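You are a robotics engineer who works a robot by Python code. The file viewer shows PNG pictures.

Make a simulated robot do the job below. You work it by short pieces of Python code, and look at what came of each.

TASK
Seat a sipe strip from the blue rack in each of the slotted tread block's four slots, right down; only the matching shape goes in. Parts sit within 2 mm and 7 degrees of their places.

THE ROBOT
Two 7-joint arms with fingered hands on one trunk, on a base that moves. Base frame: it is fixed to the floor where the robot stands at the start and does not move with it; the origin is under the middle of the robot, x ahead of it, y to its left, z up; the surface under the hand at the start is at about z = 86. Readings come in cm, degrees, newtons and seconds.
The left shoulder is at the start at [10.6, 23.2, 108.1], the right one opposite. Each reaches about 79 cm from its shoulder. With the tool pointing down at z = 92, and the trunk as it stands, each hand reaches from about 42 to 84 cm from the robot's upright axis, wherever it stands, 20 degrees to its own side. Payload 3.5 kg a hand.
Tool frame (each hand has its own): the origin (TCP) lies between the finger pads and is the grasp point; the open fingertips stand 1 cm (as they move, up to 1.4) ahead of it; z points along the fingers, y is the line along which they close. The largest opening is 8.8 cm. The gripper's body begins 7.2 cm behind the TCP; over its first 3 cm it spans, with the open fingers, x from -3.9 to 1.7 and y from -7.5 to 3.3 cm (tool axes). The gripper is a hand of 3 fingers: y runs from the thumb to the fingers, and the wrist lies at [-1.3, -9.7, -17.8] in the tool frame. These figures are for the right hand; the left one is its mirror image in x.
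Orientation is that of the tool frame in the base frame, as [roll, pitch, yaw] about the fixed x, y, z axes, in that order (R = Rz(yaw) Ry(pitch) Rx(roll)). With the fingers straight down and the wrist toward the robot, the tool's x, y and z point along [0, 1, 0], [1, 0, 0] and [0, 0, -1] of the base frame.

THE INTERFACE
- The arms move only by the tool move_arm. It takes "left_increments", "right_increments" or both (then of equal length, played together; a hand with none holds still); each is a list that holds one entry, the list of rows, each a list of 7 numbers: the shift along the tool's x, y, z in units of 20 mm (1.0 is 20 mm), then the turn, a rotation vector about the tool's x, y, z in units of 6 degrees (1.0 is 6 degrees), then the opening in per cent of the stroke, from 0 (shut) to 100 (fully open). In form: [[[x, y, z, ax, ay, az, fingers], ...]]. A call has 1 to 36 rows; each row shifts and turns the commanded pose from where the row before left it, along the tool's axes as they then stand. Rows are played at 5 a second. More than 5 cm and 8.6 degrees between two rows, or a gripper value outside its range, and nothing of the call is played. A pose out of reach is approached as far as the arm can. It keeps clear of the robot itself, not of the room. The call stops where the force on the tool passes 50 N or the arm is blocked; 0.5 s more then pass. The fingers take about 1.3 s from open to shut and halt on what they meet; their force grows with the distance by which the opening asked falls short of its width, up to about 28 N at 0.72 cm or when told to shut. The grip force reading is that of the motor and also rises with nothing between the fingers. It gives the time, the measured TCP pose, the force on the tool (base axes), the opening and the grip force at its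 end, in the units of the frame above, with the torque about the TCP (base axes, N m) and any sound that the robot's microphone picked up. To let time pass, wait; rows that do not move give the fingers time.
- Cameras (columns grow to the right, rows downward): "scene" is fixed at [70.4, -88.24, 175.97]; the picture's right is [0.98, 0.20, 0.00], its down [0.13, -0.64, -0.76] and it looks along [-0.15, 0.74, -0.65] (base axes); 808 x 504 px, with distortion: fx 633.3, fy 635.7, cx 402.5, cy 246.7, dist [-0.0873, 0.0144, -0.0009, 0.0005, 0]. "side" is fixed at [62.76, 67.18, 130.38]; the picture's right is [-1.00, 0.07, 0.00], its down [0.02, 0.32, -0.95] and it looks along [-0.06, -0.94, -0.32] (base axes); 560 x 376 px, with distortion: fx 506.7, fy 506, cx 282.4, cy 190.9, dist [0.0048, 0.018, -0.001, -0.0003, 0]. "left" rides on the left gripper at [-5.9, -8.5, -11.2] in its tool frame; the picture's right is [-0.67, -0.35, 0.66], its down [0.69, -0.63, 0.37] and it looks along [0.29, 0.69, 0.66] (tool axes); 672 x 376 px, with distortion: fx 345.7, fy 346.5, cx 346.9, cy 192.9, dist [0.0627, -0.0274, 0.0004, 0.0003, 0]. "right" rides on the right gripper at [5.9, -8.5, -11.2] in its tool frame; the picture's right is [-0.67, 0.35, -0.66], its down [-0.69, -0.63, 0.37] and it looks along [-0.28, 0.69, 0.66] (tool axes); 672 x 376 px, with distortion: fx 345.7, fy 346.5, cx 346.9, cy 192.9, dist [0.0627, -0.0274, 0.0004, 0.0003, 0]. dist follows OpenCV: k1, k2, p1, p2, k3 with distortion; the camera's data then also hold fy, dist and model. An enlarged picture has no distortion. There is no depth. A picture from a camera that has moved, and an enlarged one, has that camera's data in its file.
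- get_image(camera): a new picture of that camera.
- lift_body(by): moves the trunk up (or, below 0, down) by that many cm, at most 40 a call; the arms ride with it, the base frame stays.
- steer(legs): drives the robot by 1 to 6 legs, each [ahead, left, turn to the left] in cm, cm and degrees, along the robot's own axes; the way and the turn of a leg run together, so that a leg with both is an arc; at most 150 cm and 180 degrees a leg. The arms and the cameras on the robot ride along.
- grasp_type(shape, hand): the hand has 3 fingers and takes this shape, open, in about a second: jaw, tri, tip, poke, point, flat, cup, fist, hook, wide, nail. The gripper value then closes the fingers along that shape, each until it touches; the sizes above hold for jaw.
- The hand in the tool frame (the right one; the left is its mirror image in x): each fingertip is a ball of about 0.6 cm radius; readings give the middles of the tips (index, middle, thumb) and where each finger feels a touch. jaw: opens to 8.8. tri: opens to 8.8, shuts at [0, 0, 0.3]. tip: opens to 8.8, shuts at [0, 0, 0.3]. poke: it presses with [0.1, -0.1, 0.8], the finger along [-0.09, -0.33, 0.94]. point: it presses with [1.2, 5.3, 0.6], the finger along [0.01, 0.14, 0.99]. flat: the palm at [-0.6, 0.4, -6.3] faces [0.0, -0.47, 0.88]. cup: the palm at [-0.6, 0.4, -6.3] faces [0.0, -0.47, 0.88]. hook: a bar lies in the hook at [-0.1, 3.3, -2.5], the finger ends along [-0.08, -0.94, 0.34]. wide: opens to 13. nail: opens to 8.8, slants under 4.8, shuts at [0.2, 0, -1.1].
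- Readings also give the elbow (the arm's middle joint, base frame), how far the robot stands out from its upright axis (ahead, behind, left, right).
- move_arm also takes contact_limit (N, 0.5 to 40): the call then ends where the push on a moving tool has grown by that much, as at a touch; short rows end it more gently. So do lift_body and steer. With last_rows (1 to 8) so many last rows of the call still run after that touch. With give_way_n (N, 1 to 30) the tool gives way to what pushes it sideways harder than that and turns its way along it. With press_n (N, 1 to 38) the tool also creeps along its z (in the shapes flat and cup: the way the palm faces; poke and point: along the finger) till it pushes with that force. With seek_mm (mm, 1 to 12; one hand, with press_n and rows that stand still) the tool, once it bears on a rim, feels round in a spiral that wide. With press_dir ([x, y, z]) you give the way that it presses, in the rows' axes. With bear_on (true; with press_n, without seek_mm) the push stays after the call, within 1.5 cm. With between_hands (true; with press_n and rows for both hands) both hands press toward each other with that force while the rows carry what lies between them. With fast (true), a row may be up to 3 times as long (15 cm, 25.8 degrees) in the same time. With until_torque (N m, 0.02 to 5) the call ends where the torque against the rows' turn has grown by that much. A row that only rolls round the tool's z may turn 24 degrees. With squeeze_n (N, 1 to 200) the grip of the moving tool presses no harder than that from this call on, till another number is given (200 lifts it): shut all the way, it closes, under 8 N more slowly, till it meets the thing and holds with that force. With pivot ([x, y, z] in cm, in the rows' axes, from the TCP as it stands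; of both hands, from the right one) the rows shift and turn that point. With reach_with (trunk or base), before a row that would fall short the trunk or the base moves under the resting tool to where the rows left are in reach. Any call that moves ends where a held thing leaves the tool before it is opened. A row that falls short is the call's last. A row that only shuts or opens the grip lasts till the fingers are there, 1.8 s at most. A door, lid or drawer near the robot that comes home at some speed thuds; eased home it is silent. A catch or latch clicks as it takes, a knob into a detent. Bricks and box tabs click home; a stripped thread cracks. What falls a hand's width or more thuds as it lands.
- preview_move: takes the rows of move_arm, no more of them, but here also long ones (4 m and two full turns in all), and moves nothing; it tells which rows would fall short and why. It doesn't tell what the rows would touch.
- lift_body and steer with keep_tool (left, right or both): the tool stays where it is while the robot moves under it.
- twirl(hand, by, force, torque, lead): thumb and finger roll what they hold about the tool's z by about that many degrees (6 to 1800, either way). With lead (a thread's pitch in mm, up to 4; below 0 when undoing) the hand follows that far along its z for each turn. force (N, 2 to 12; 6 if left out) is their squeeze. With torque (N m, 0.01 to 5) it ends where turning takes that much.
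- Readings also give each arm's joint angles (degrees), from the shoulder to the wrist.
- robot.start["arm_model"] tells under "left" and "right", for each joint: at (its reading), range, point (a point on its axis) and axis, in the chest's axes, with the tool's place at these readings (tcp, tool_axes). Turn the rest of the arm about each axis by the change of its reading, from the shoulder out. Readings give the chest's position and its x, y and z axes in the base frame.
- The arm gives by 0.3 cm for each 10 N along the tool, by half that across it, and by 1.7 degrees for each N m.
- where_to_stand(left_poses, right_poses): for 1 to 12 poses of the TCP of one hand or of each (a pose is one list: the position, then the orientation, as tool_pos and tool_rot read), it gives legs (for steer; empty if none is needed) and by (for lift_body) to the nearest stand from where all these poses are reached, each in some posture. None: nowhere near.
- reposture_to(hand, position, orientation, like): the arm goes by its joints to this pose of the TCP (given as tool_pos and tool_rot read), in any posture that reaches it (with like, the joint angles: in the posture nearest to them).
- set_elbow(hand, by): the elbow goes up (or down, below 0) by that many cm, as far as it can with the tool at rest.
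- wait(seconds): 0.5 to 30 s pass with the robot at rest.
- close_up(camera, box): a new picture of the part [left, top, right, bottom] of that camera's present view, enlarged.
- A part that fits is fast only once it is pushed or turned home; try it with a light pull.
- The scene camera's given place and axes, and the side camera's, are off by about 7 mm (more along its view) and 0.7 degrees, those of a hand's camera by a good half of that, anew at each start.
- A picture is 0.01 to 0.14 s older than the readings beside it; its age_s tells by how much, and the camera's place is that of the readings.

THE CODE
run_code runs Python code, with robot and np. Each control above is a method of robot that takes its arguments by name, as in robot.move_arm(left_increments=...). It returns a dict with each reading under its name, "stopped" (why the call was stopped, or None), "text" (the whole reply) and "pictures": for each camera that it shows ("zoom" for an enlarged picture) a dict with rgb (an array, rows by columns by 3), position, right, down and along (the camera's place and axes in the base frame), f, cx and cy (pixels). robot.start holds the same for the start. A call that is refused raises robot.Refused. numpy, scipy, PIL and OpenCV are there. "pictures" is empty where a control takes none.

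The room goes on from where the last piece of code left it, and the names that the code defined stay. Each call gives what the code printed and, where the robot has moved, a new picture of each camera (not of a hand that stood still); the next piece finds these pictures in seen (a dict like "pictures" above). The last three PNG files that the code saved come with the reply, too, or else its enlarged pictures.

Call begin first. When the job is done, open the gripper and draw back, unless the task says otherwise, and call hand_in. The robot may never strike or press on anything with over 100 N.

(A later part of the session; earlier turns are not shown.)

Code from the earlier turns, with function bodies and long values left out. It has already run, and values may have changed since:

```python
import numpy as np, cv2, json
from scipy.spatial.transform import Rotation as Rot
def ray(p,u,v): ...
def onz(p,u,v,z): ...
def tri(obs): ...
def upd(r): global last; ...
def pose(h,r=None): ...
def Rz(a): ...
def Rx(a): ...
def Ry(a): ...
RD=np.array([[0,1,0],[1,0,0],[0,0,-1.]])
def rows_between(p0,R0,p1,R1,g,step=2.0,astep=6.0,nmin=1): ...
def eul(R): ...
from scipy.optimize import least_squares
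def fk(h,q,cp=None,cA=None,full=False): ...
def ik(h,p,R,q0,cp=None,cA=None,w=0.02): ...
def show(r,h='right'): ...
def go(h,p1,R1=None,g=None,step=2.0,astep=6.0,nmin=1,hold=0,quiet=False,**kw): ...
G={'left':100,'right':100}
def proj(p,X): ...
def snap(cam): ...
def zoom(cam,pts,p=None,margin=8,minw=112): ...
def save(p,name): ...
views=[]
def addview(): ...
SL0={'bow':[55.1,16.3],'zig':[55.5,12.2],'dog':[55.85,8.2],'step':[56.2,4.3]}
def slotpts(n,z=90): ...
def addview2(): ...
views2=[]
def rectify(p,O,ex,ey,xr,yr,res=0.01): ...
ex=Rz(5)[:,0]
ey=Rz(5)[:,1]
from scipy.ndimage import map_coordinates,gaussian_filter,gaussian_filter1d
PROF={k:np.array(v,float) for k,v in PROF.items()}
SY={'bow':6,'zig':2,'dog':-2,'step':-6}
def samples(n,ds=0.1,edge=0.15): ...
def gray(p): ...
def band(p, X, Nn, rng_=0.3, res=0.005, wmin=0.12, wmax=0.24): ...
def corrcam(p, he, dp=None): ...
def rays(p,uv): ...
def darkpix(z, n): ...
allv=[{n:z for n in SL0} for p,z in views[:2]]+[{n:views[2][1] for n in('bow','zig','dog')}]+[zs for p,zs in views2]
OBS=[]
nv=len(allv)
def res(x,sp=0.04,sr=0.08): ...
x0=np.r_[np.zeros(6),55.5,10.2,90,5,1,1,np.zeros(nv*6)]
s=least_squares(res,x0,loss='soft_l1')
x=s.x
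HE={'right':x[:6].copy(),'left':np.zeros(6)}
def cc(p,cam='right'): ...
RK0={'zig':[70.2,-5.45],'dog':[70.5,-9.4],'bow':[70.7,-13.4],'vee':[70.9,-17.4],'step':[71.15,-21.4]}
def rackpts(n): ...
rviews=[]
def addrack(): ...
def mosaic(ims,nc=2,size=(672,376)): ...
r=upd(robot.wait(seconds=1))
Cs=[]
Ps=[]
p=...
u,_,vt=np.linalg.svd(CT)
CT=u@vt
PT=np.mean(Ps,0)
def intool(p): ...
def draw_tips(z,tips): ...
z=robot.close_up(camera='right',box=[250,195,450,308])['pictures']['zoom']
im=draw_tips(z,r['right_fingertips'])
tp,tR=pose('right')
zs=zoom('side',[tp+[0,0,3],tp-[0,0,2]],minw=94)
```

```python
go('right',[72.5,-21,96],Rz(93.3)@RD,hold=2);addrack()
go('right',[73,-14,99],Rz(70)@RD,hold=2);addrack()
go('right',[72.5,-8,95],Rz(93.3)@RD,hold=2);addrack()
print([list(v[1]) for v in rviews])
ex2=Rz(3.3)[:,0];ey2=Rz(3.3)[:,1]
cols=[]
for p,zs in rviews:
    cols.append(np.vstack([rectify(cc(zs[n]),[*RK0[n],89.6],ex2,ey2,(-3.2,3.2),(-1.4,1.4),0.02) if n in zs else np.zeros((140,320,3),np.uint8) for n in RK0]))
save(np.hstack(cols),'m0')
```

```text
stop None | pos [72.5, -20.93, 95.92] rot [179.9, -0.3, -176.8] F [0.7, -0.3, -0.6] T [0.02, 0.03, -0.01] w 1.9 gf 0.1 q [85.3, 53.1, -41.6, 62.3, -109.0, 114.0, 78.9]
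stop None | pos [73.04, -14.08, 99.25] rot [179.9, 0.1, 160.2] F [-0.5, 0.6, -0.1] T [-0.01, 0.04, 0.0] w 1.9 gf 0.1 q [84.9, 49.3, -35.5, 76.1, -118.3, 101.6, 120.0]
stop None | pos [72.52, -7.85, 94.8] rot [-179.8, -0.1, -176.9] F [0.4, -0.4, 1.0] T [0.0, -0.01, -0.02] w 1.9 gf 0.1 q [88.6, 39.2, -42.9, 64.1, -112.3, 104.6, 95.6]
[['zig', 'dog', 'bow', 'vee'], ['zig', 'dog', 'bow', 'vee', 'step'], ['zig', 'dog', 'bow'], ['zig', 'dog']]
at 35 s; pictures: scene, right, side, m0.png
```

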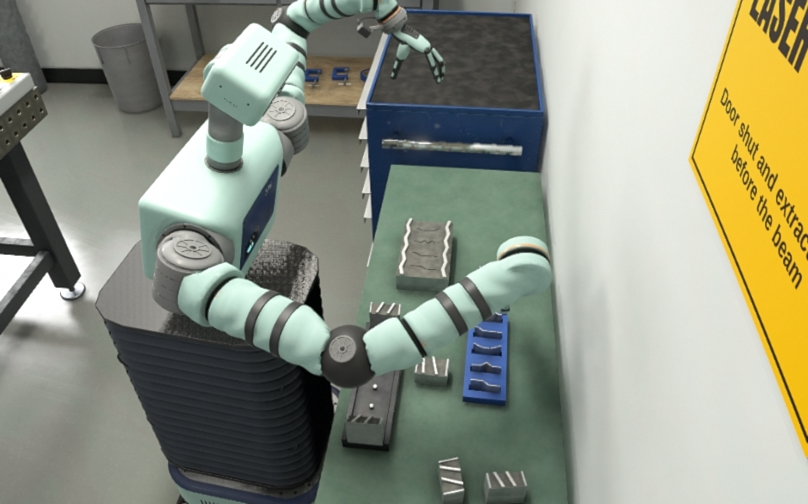

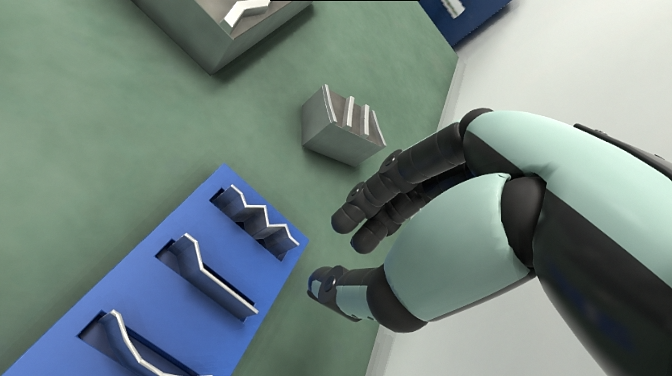

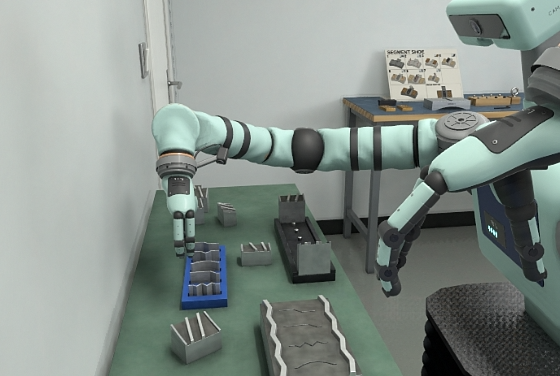

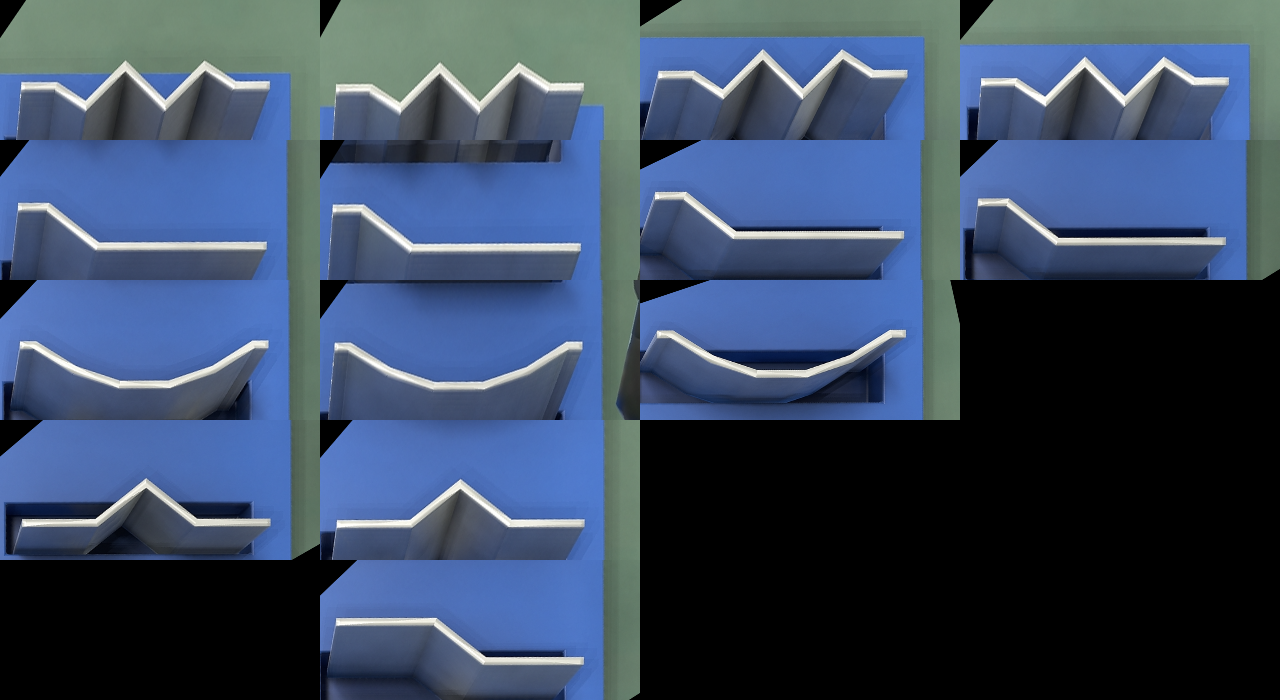

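```python
SPROF={k:v.copy() for k,v in PROF.items()}
for v in SPROF.values(): v[0,0]=-2.5;v[-1,0]=2.5
def ssamples(n,ds=0.1,edge=0.12):
    V=SPROF[n];P=[];N=[]
    for a,b in zip(V[:-1],V[1:]):
        L=np.linalg.norm(b-a);t=(b-a)/L
        for s in np.linspace(edge,L-edge,max(1,int((L-2*edge)/ds)+1)):
            P.append(a+t*s);N.append([-t[1],t[0]])
    return np.array(P),np.array(N)
def campose(p):
    C=np.c_[p['right'],p['down'],p['along']];u,_,vt=np.linalg.svd(C);R=u@vt@CT.T
    return p['position']-R@PT,R
def bright(p,X,Nn,rng_=0.3,res=0.005,wmin=0.1,wmax=0.22):
    s=np.arange(-rng_,rng_+1e-9,res);out=[];g=gray(p)
    for x_,nn in zip(X,Nn):
        uv=proj(p,x_+s[:,None]*nn)
        if uv.min()<1 or (uv[:,0]>g.shape[1]-2).any() or (uv[:,1]>g.shape[0]-2).any(): out.append((np.nan,0,0));continue
        v=map_coordinates(g,[uv[:,1],uv[:,0]],order=1)
        d=-gaussian_filter1d(v,2,order=1)
        M=np.minimum(-d[:,None],d[None,:])+0.2*(d[None,:]-d[:,None]);W=s[None,:]-s[:,None]
        M[(W<wmin)|(W>wmax)]=-9
        i,j=np.unravel_index(M.argmax(),M.shape)
        out.append(((s[i]+s[j])/2,s[j]-s[i],M[i,j]))
    return np.array(out)
def coarse_top(q,n,c,R):
    im=rectify(q,c,R[:,0],R[:,1],(-3.4,3.4),(-1.3,1.3),0.02).astype(np.float32).min(2)
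    im=np.clip(im-120,0,None)
    T=np.zeros((60,280),np.uint8);cv2.polylines(T,[np.round((SPROF[n]*[1,-1]/0.02+[140,30])*16).astype(np.int32)],False,200,8,cv2.LINE_AA,4)
    m=cv2.matchTemplate(im,T.astype(np.float32),cv2.TM_CCOEFF_NORMED);j,i=np.unravel_index(m.argmax(),m.shape)
    return np.array(c)+R[:,0]*((i+140)*0.02-3.4)+R[:,1]*(1.3-(j+30)*0.02),m.max()
def fit_rack(z,n,zt=89.55):
    q=cc(z);yaw=3.3;c,sc=coarse_top(q,n,[*RK0[n],zt],Rz(yaw));P,N=ssamples(n)
    for it in range(2):
        R=Rz(yaw);X=c+P@R[:,:2].T;Nn=N@R[:,:2].T;b=bright(q,X,Nn,0.22);ok=np.isfinite(b[:,0])&(b[:,2]>1.0)
        Y=X[ok]+Nn[ok]*b[ok,:1]
        f=lambda v:((((Y-[v[0],v[1],zt])@Rz(v[2]))[:,:2]-P[ok])*N[ok]).sum(1)/0.02
        s=least_squares(f,[c[0],c[1],yaw],loss='soft_l1');c=np.array([s.x[0],s.x[1],zt]);yaw=s.x[2]
    return c,yaw,ok.sum(),np.median(b[ok,1]),np.std(s.fun)*.02
for n in ('zig','dog','bow','step'):
    L=[fit_rack(zs[n],n) for p,zs in rviews if n in zs]
    for l in L: print(n,l)
    RK0[n]=list(np.mean([l[0][:2] for l in L],0))
GR={'dog':np.array([0.2,-0.4])}
def grasp_target(n,c,yaw,h): return c+Rz(yaw)@np.r_[GR[n],0]+[0,0,h],Rz(90+yaw)@RD
t,Rt=grasp_target('dog',np.array([*RK0['dog'],89.55]),3.3,2.2)
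go('right',t,Rt,g=20,step=1.2,hold=3)
p=snap('right');z=zoom('right',rackpts('dog'),p);print(fit_rack(z,'dog'),campose(z),pose('right')[0]);save(z,'m0')
```

```text
zig (array([69.926, -5.718, 89.55 ]), np.float64(3.4817838432921238), np.int64(47), np.float64(0.15500000000000014), np.float64(0.0027510991966385656))
zig (array([69.812, -5.745, 89.55 ]), np.float64(3.555185793097933), np.int64(47), np.float64(0.15500000000000014), np.float64(0.004727518564120862))
zig (array([69.866, -5.509, 89.55 ]), np.float64(3.506049515161423), np.int64(47), np.float64(0.15000000000000013), np.float64(0.001911881407890973))
zig (array([69.909, -5.655, 89.55 ]), np.float64(3.4442159557131915), np.int64(47), np.float64(0.15000000000000013), np.float64(0.003963644860303677))
dog (array([70.164, -9.693, 89.55 ]), np.float64(3.4995096045027334), np.int64(47), np.float64(0.15000000000000013), np.float64(0.0012773888148822096))
dog (array([70.047, -9.711, 89.55 ]), np.float64(3.5436516890188505), np.int64(47), np.float64(0.15500000000000014), np.float64(0.0018960037344175394))
dog (array([70.107, -9.493, 89.55 ]), np.float64(3.5069933413942933), np.int64(47), np.float64(0.15500000000000014), np.float64(0.001668817972347656))
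dog (array([70.159, -9.621, 89.55 ]), np.float64(3.523526933859849), np.int64(47), np.float64(0.15000000000000013), np.float64(0.002136252635682227))
bow (array([ 70.404, -13.671,  89.55 ]), np.float64(3.4690985077548504), np.int64(40), np.float64(0.15000000000000013), np.float64(0.0038433662458793884))
bow (array([ 70.288, -13.684,  89.55 ]), np.float64(3.518413623852354), np.int64(40), np.float64(0.15500000000000014), np.float64(0.003668487532150163))
bow (array([ 70.341, -13.474,  89.55 ]), np.float64(3.458745313053232), np.int64(40), np.float64(0.15500000000000014), np.float64(0.004299166678194083))
step (array([ 70.761, -21.617,  89.55 ]), np.float64(3.560435275162039), np.int64(47), np.float64(0.15000000000000013), np.float64(0.0022627102372259613))
stop None | pos [70.44, -10.2, 91.73] rot [-179.8, -0.1, -176.9] F [0.4, 0.1, -0.4] T [0.01, 0.0, -0.02] w 1.91 gf 0.1 q [81.2, 43.6, -41.2, 73.8, -111.9, 101.9, 98.3]
(array([70.054, -9.702, 89.55 ]), np.float64(3.5426462500655775), np.int64(35), np.float64(0.15500000000000014), np.float64(0.030558402121787186)) (array([ 70.377, -10.05 ,  91.592]), array([[-0.999, -0.053, -0.002],
       [-0.053,  0.999, -0.004],
       [ 0.002, -0.004, -1.   ]])) [ 70.44 -10.2   91.73]
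at 37 s; pictures: scene, right, side, m0.png
```

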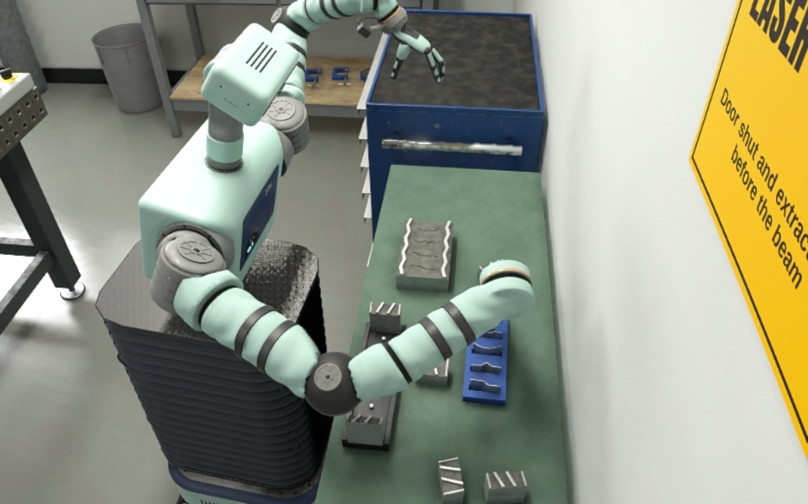

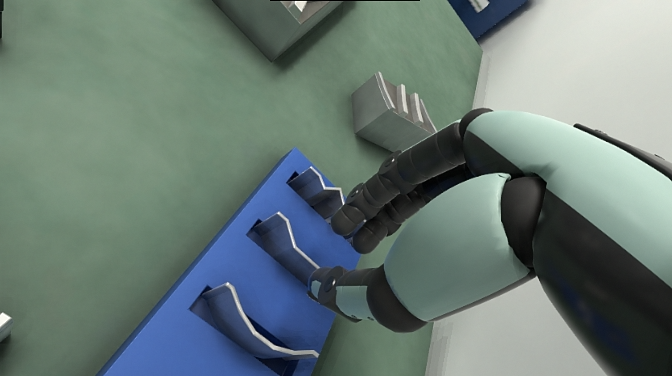

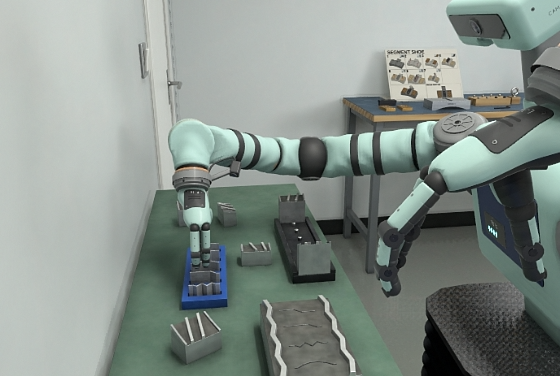

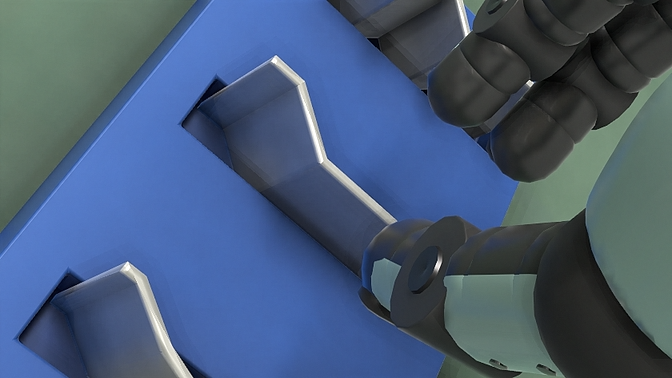

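```python
def rel(h,d=(0,0,0),dR=None,g=None,step=1.0,astep=4.0,nmin=1,hold=0,quiet=False,about=None,**kw):
    p0,R0=pose(h);R1=R0 if dR is None else dR@R0
    p1=p0+np.array(d,float)
    if about is not None and dR is not None: p1=p1+(dR-np.eye(3))@(p0-np.array(about))
    return go(h,p1,R1,g,step,astep,nmin,hold,quiet,**kw)
def fit_rack4(z,n,zt=89.55,szp=0.15):
    q=cc(z);yaw=3.5;c,sc=coarse_top(q,n,[*RK0[n],zt],Rz(yaw));P,N=ssamples(n,0.05)
    for it in range(3):
        R=Rz(yaw);X=c+P@R[:,:2].T;Nn=N@R[:,:2].T;b=bright(q,X,Nn,0.22);ok=np.isfinite(b[:,0])&(b[:,2]>1.5)&(abs(b[:,1]-.152)<.025)
        if it: ok&=abs(b[:,0])<0.04
        Y=X[ok]+Nn[ok]*b[ok,:1];D=Y-q['position']
        def f(v):
            Y=q['position']+D*((v[2]-q['position'][2])/D[:,2:])
            return np.r_[(((Y-v[:3])@Rz(v[3]))[:,:2]-P[ok])[:,0]*N[ok,0]/0.02+(((Y-v[:3])@Rz(v[3]))[:,:2]-P[ok])[:,1]*N[ok,1]/0.02,(v[2]-zt)/szp]
        s=least_squares(f,[*c,yaw],loss='soft_l1');c=s.x[:3];yaw=s.x[3]
    return c,yaw,ok.sum(),np.std(s.fun)*.02
c,yaw,*o=fit_rack4(z,'dog');print(c,yaw,o)
tp,tR=campose(z);t,Rt=grasp_target('dog',c,yaw,-0.3);print(t-tp,np.degrees(Rot.from_matrix(Rt@tR.T).as_rotvec()))
r=rel('right',t-tp,Rt@tR.T,step=0.5,hold=2,contact_limit=4)
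p=snap('right');z=zoom('right',rackpts('dog'),p);c,yaw,*o=fit_rack4(z,'dog');tp,tR=campose(z);print(c,yaw,o,tp,grasp_target('dog',c,yaw,-0.3)[0]-tp,r['right_fingertips'])
zs=zoom('side',rackpts('dog'),minw=94)
save(z,'m0');save(zs,'m1')
```

```text
[70.066 -9.677 89.51 ] 3.4771146454533444 [np.int64(59), np.float64(0.004232842833541182)]
[-0.087 -0.014 -2.382] [ 0.254 -0.121  0.465]
stop None | pos [70.3, -10.11, 89.33] rot [179.7, 0.2, -176.4] F [-0.5, 0.0, -0.4] T [-0.01, 0.0, 0.02] w 1.91 gf 0.1 q [78.4, 43.1, -41.1, 74.6, -111.9, 99.5, 97.8]
[70.154 -9.711 89.525] 3.5299435365434837 [np.int64(65), np.float64(0.002568274734966393)] [ 70.254 -10.057  89.337] [ 0.124 -0.041 -0.111] [[0.5, 1.48, 0.32], [-0.89, 1.49, 0.32], [-0.05, -1.55, 0.19]]
at 38 s; pictures: scene, right, side, m0.png, m1.png
```

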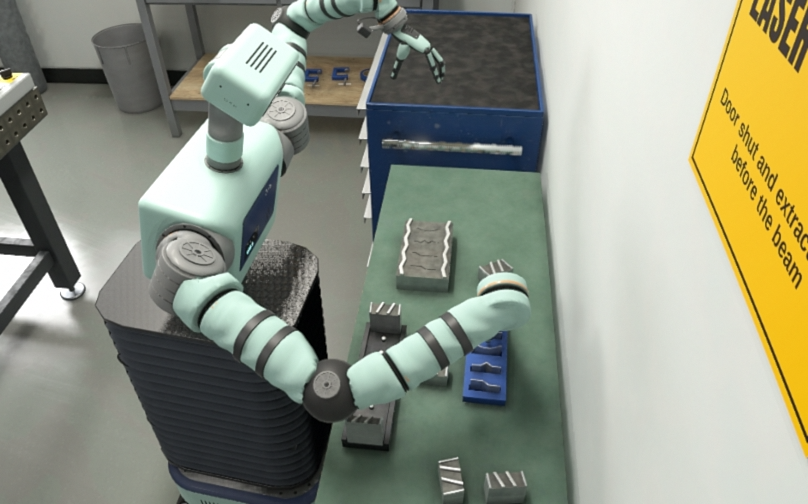

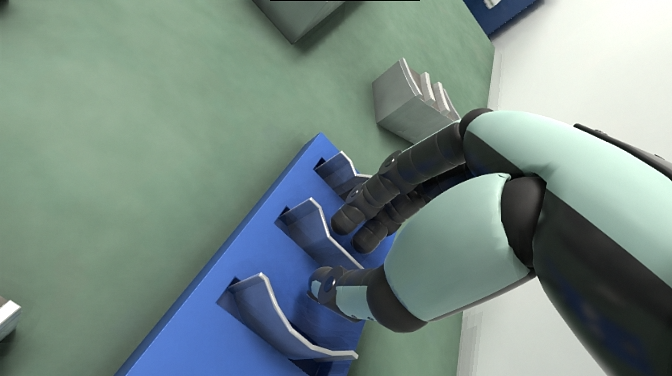

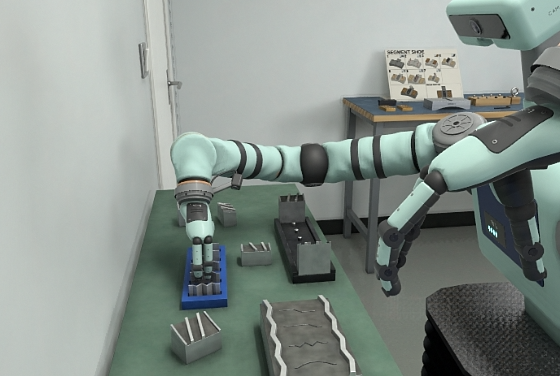

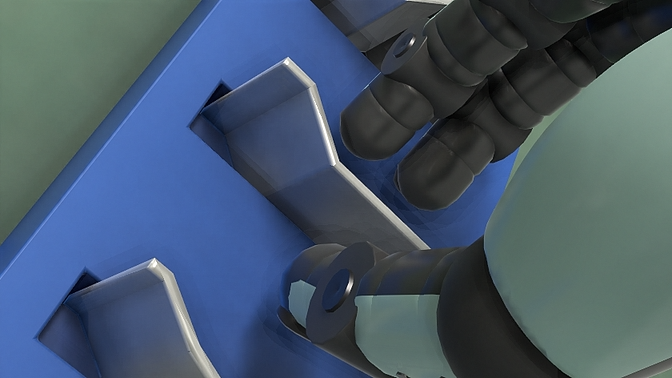

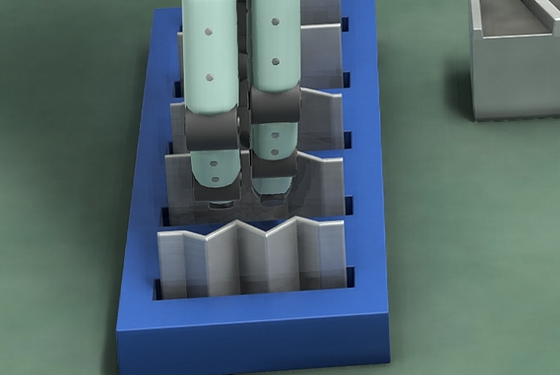

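```python
r=rel('right',[0.12,-0.04,-0.15],hold=1)
def grip(gs,h='right',**kw):
    G[h]=gs[-1]
    r=upd(robot.move_arm(**{h+'_increments':[[[0,0,0,0,0,0,float(g)] for g in gs]]},**kw));show(r,h)
    print({k:v for k,v in r.items() if k.startswith(h) and ('finger' in k or 'touch' in k or 'mean' in k)},[ (k,v) for k,v in r.items() if 'sound' in k]);return r
r=grip([14,9,5,0,0,0,0],squeeze_n=12)
print(r['text'])
p=snap('right');z=zoom('right',rackpts('dog'),p)
zs=zoom('side',rackpts('dog'),minw=94)
save(z,'m0');save(zs,'m1')
```

```text
stop None | pos [70.4, -10.09, 89.22] rot [179.7, 0.2, -176.4] F [-0.1, 0.1, 0.0] T [0.01, 0.0, -0.01] w 1.91 gf 0.0 q [78.4, 42.9, -41.2, 74.1, -111.8, 99.4, 97.4]
stop None | pos [70.39, -10.06, 89.24] rot [179.7, 0.2, -176.4] F [-0.1, 0.4, -0.3] T [0.02, 0.0, -0.04] w 0.34 gf 12.9 q [78.4, 42.9, -41.2, 74.1, -111.8, 99.4, 97.4]
{'right_mean force': [-0.2, 0.09, 0.15], 'right_fingertips': [[0.46, 0.51, 0.27], [-0.93, 0.58, 0.32], [0.05, -0.37, 0.12]], 'right_touch': [[0.54, 0.18, 0.31], [-1.06, 0.21, 0.33], [0.01, 0.04, 0.11]]} []
clock: 42.1
left_tool_pos: [48.18, 38.01, 113.82]
left_tool_rot: [-179.9, 0.1, 90.1]
left_wrist_force: [0.1, 0.0, -0.3]
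left_mean force: [-0.13, 0.03, 0.16]
left_ft_torque: [0.0, 0.01, -0.01]
left_grip_width: 8.77
left_grasp_force: 0.0
left_shape: jaw
left_fingertips: [[-0.57, 4.92, 0.12], [0.93, 5.01, 0.28], [0.01, -4.96, 0.13]]
left_joint angles: [97.4, 128.0, -45.2, 122.7, 143.0, -96.8, 58.6]
left_elbow: [15.07, 50.79, 119.0]
right_tool_pos: [70.39, -10.06, 89.24]
right_tool_rot: [179.7, 0.2, -176.4]
right_wrist_force: [-0.1, 0.4, -0.3]
right_mean force: [-0.2, 0.09, 0.15]
right_ft_torque: [0.02, 0.0, -0.04]
right_grip_width: 0.34
right_grasp_force: 12.9
right_shape: jaw
right_fingertips: [[0.46, 0.51, 0.27], [-0.93, 0.58, 0.32], [0.05, -0.37, 0.12]]
right_touch: [[0.54, 0.18, 0.31], [-1.06, 0.21, 0.33], [0.01, 0.04, 0.11]]
right_joint angles: [78.4, 42.9, -41.2, 74.1, -111.8, 99.4, 97.4]
right_elbow: [48.37, -35.62, 100.19]
right joints allow a turn about the tool's z of: [60.0, -60.0]
trunk travel left (down, up): [-15.1, 30.4]
robot x, y, heading: [11.27, -0.24, -0.0]
stands out: [65.7, 23.7, 58.4, 43.1]
chest position: [15.74, 0.11, 106.89]
chest axes: [[0.9701, -0.0001, -0.2428], [-0.0001, 1.0, -0.0009], [0.2428, 0.0009, 0.9701]]
at 42 s; pictures: scene, right, side, m0.png, m1.png
```

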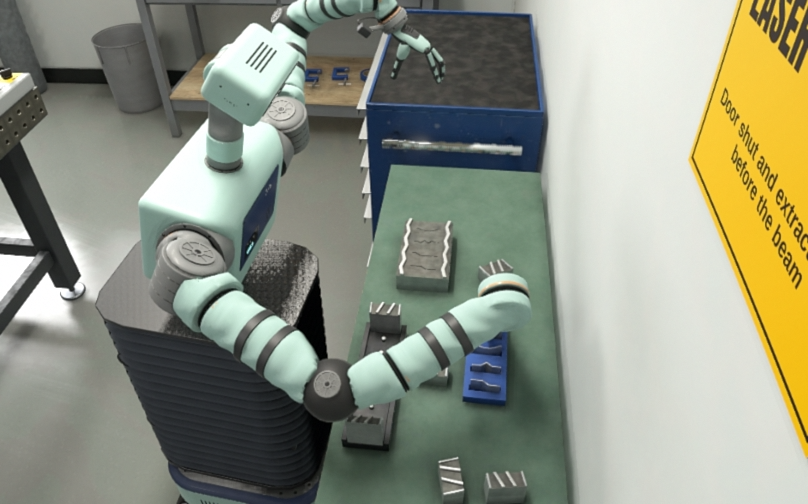

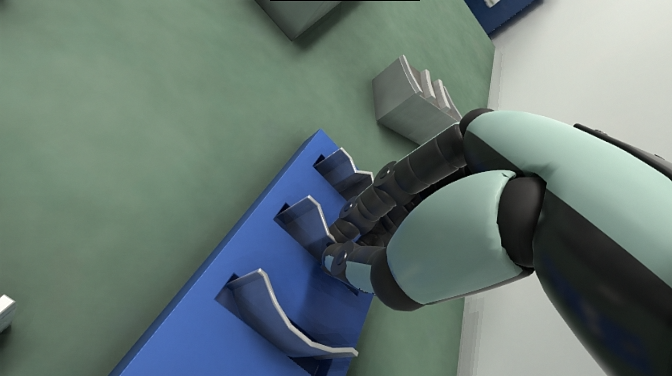

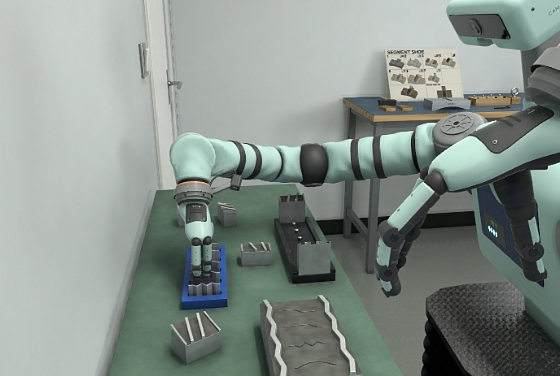

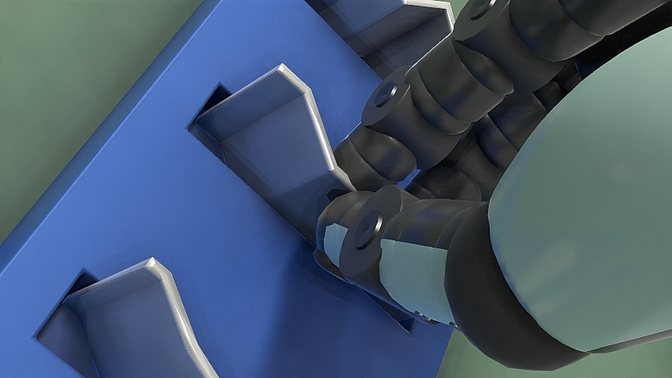

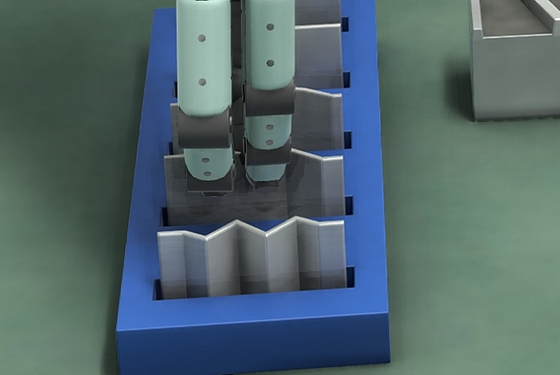

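```python
r=rel('right',[0,0,1.0],step=0.25,contact_limit=6)
r=rel('right',[0,0,3.0],step=0.5,hold=2,contact_limit=6);print(r['right_fingertips'],r.get('right_touch'))
def handpts():
    tp,tR=pose('right');return np.array([tp+tR@np.array([a,b,c]) for a in(-2.9,3.0) for b in(-.8,1) for c in(-.5,3.0)])
p=snap('right');z=zoom('right',handpts(),p,margin=0)
zs=zoom('side',handpts(),minw=94)
save(z,'m0');save(zs,'m1')
```

```text
stop stopped in row 4 (right hand): the held thing left the tool; the commanded pose is now the measured one | pos [70.49, -10.1, 90.17] rot [179.7, 0.2, -176.4] F [-0.3, 0.1, 0.7] T [-0.01, -0.06, 0.0] w 0.0 gf 11.7 q [78.9, 42.5, -39.7, 73.9, -113.4, 101.4, 97.1]
stop None | pos [70.44, -10.32, 93.03] rot [179.7, 0.2, -176.4] F [0.7, -0.1, -0.8] T [0.0, -0.03, -0.01] w 0.0 gf 12.0 q [82.1, 43.6, -39.8, 73.5, -112.5, 103.9, 97.3]
[[0.49, -0.01, 0.22], [-0.9, 0.33, 0.37], [-0.27, 0.19, 0.13]] None
at 49 s; pictures: scene, right, side, m0.png, m1.png
```

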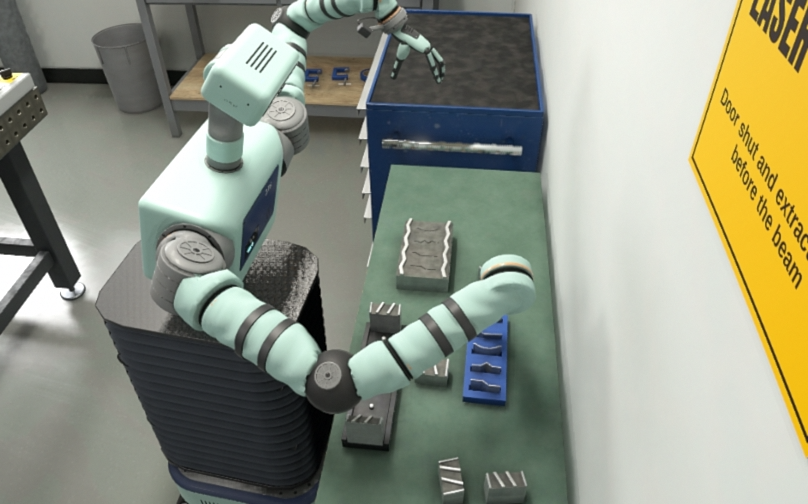

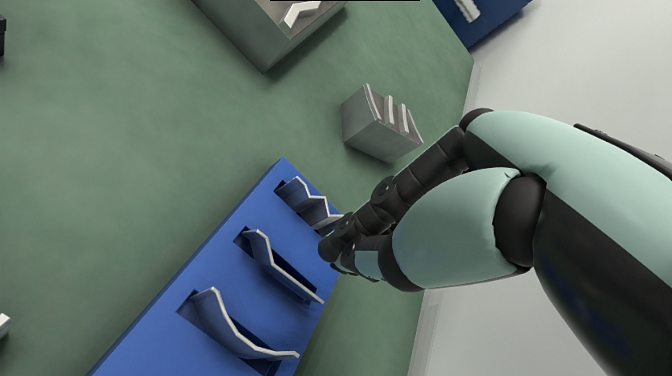

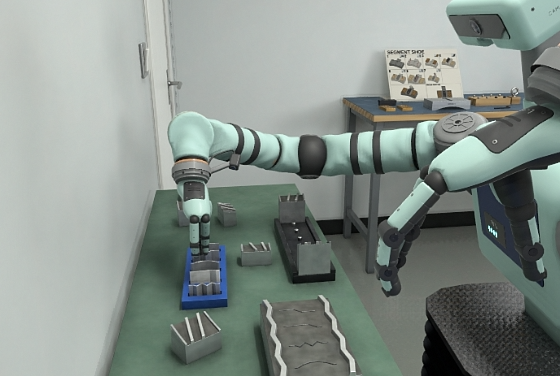

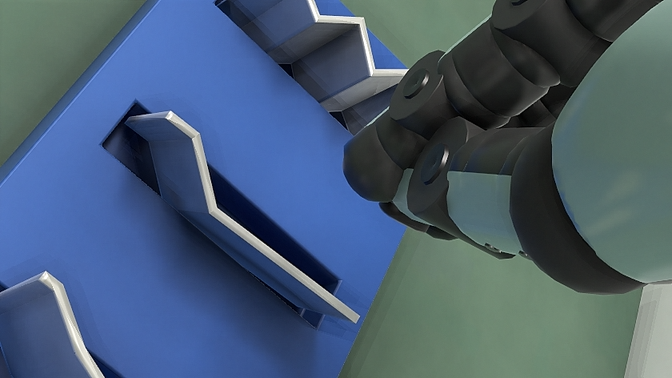

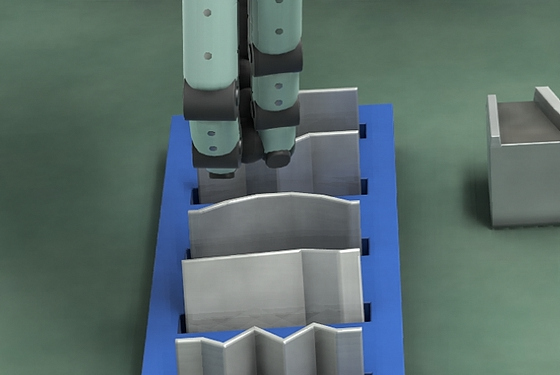

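```python
zA=z;zsA=zs
r=rel('right',[1.5,0,2],g=25,hold=4)
p=snap('right');zB=zoom('right',rackpts('dog')+[0,-.3,0],p,margin=10)
zs=zoom('side',rackpts('dog'),minw=94)
save(zB,'m0');save(zs,'m1')
go('right',[72,-6,97],Rz(125)@RD,hold=2)
p=snap('right');zC=zoom('right',rackpts('dog')+[0,-.3,0],p,margin=10);save(zC,'m2')
```

```text
stop None | pos [71.76, -10.2, 95.13] rot [179.7, 0.2, -176.4] F [0.4, -0.1, -0.5] T [-0.02, -0.01, -0.02] w 2.09 gf 0.1 q [86.5, 42.6, -41.1, 67.4, -111.9, 106.2, 94.1]
stop None | pos [71.95, -6.03, 97.05] rot [-179.8, 0.2, -144.8] F [-0.2, 0.2, 0.3] T [0.0, -0.01, 0.01] w 2.09 gf 0.1 q [104.6, 28.8, -60.1, 35.4, -107.7, 128.4, 44.7]
at 55 s; pictures: scene, right, side, m0.png, m1.png, m2.png
```

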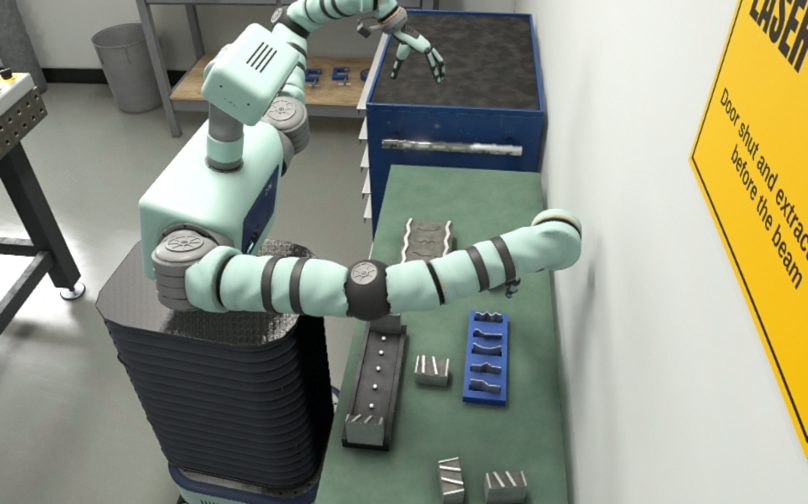

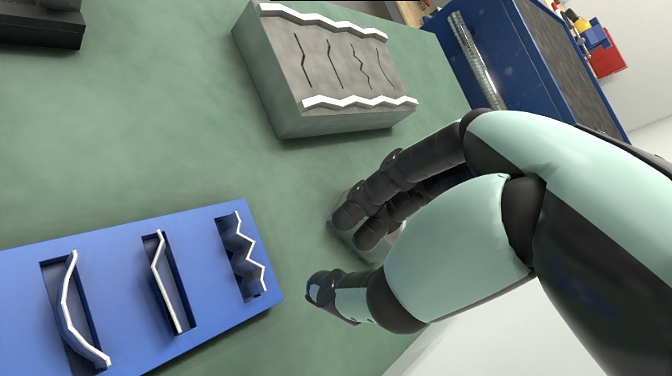

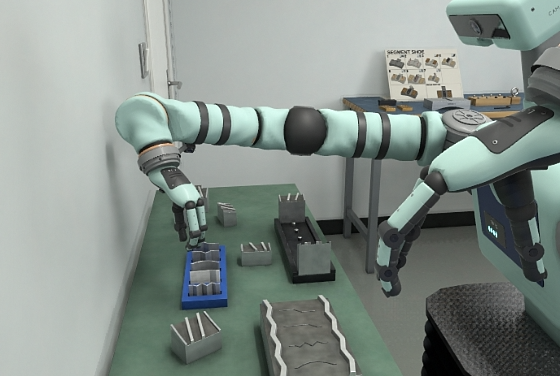

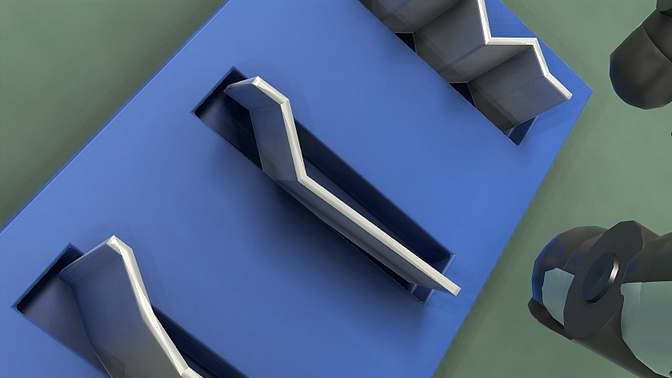

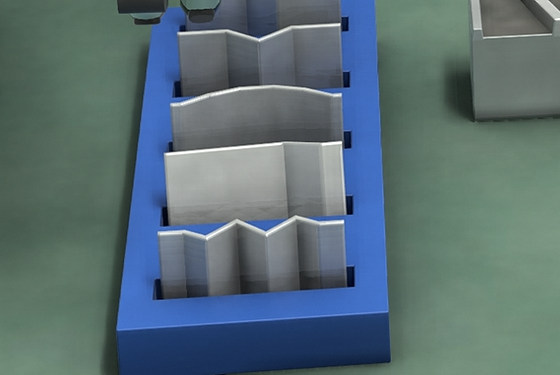

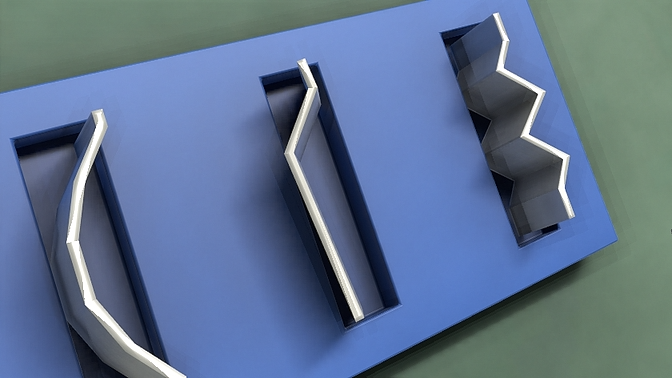

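```python
go('right',[70,-10,96],Rz(93.5)@RD,hold=1)
qB,qC=cc(zB),cc(zC)
T=[]
for a,b in [((258,77),(302,60)),((286,103),(316,88)),((302,177),(290,153)),((458,292),(360,320))]:
    X,e=tri([(qB,*a),(qC,*b)]);T.append(X);print('dog',X,e)
for a,b in [((570,97),(571,217)),((549,77),(562,190)),((534,42),(567,156)),((489,42),(525,136))]:
    print('zig',tri([(qB,*a),(qC,*b)]))
for a,b in [((192,112),(260,77)),((233,67),(310,64)),((455,254),(400,304))]:
    print('pocket',tri([(qB,*a),(qC,*b)]))
for a,b in [((224,92),(309,94))]:
    print('bottom',tri([(qB,*a),(qC,*b)]))
p=snap('right');zD=zoom('right',rackpts('dog')+[0,-.3,0],p,margin=0);save(zD,'m0')
```

```text
stop None | pos [70.13, -9.79, 96.0] rot [-180.0, 0.0, -176.5] F [0.2, 0.3, 0.5] T [-0.01, 0.0, -0.01] w 2.09 gf 0.0 q [85.4, 44.0, -40.2, 73.2, -111.9, 106.3, 98.6]
dog [ 67.696 -10.023  89.298] [0.117, 0.117]
dog [68.311 -9.909 89.186] [0.074, 0.074]
dog [ 69.394 -10.56   88.928] [0.095, 0.095]
dog [ 72.828 -10.165  89.016] [0.092, 0.092]
zig (array([72.446, -5.387, 89.182]), [0.105, 0.105])
zig (array([71.813, -5.416, 89.188]), [0.09, 0.09])
zig (array([71.117, -5.009, 89.135]), [0.079, 0.079])
zig (array([70.383, -5.861, 89.123]), [0.088, 0.088])
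pocket (array([ 67.446, -10.273,  87.359]), [0.09, 0.09])
pocket (array([67.389, -9.292, 87.584]), [0.142, 0.142])
pocket (array([72.879, -8.861, 87.567]), [0.101, 0.101])
bottom (array([67.693, -8.906, 85.923]), [0.152, 0.152])
at 58 s; pictures: scene, right, side, m0.png
```

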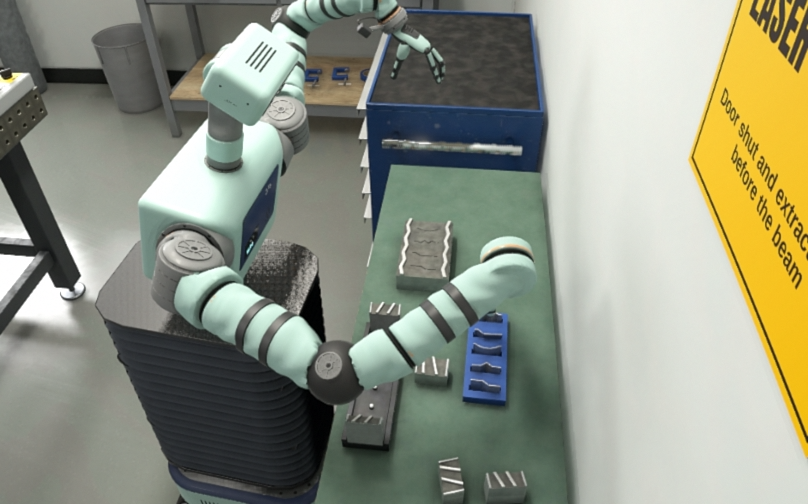

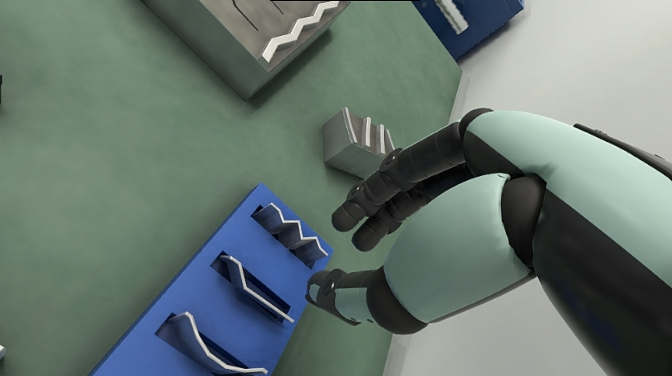

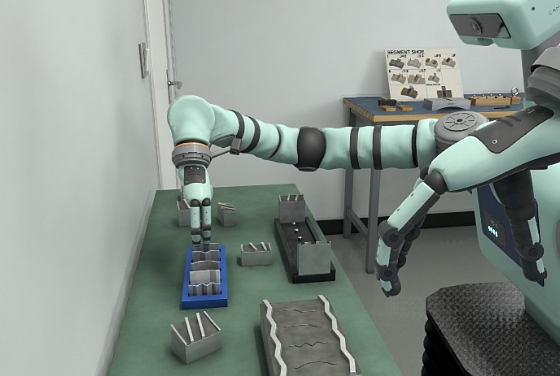

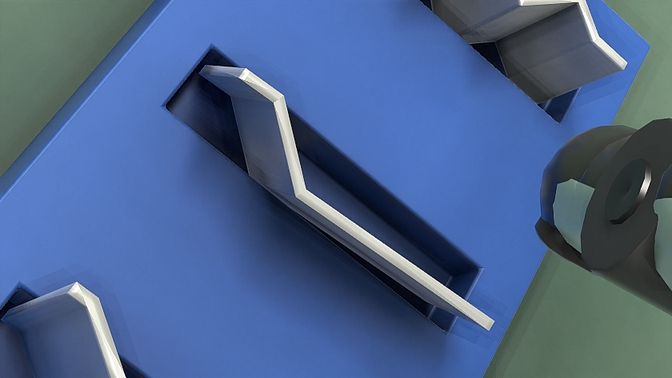

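```python
go('right',[68,-10,100],Rz(93.5)@RD,hold=1)
ims=[]
for sh in ('tip','tri','nail','jaw'):
    r=upd(robot.grasp_type(shape=sh,hand='right'));print(sh,r['right_fingertips'])
    for g in (20,8,2):
        r=upd(robot.move_arm(right_increments=[[[0,0,0,0,0,0,g]]*8],squeeze_n=5));print('  ',g,r['right_grip_width'],r['right_grasp_force'],r['right_fingertips'],r.get('right_touch'))
    z=robot.close_up(camera='right',box=[280,195,440,285])['pictures']['zoom'];ims.append(draw_tips(z,r['right_fingertips']))
G['right']=2
save(mosaic(ims),'m0')
```

```text
stop None | pos [68.11, -10.09, 99.94] rot [-180.0, 0.1, -176.5] F [-0.6, -0.1, -0.3] T [0.0, 0.03, 0.01] w 2.09 gf 0.1 q [87.6, 47.2, -38.7, 78.5, -110.6, 109.2, 102.5]
tip [[0.11, 4.76, 0.25], [-0.79, -0.19, -3.7], [0.0, -4.83, 0.23]]
   20 1.69 0.0 [[0.13, 1.53, 0.38], [-0.7, -0.44, -3.88], [0.03, -1.47, 0.24]] None
   8 0.88 0.2 [[0.04, 0.89, 0.34], [-0.67, -0.22, -3.9], [0.01, -1.04, 0.17]] None
   2 0.06 0.0 [[0.19, 0.68, 0.45], [-0.7, -0.35, -3.98], [0.02, -0.8, 0.16]] None
tri [[0.63, 4.43, 0.32], [-0.79, 4.18, 0.34], [-0.06, -4.66, 0.2]]
   20 1.73 0.0 [[0.69, 1.4, 0.32], [-0.88, 1.41, 0.29], [-0.05, -1.6, 0.21]] None
   8 0.69 0.1 [[0.7, 1.0, 0.41], [-0.81, 1.04, 0.32], [0.01, -1.06, 0.16]] None
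   2 0.06 0.1 [[0.76, 0.66, 0.44], [-0.65, 0.68, 0.31], [0.05, -0.74, 0.31]] None
nail [[0.08, 4.67, 0.28], [-0.82, -0.24, -3.79], [0.02, -4.69, 0.13]]
   20 1.81 0.1 [[0.19, 1.4, -1.09], [-0.72, -0.31, -3.81], [0.17, -1.62, -1.2]] None
   8 0.85 0.1 [[0.32, 0.93, -1.06], [-0.7, -0.29, -4.06], [0.15, -0.99, -1.15]] None
   2 0.23 0.1 [[0.28, 0.7, -0.95], [-0.76, -0.33, -3.99], [0.24, -0.78, -1.15]] None
jaw [[0.43, 4.68, 0.25], [-0.95, 4.67, 0.39], [-0.07, -4.9, 0.13]]
   20 1.93 0.2 [[0.44, 1.56, 0.34], [-0.93, 1.38, 0.28], [0.01, -1.67, 0.24]] None
   8 0.66 0.0 [[0.54, 0.95, 0.4], [-0.91, 0.96, 0.35], [-0.04, -0.98, 0.18]] None
   2 0.24 0.0 [[0.51, 0.7, 0.33], [-0.94, 0.71, 0.35], [0.04, -0.79, 0.26]] None
at 96 s; pictures: scene, right, side, m0.png
```

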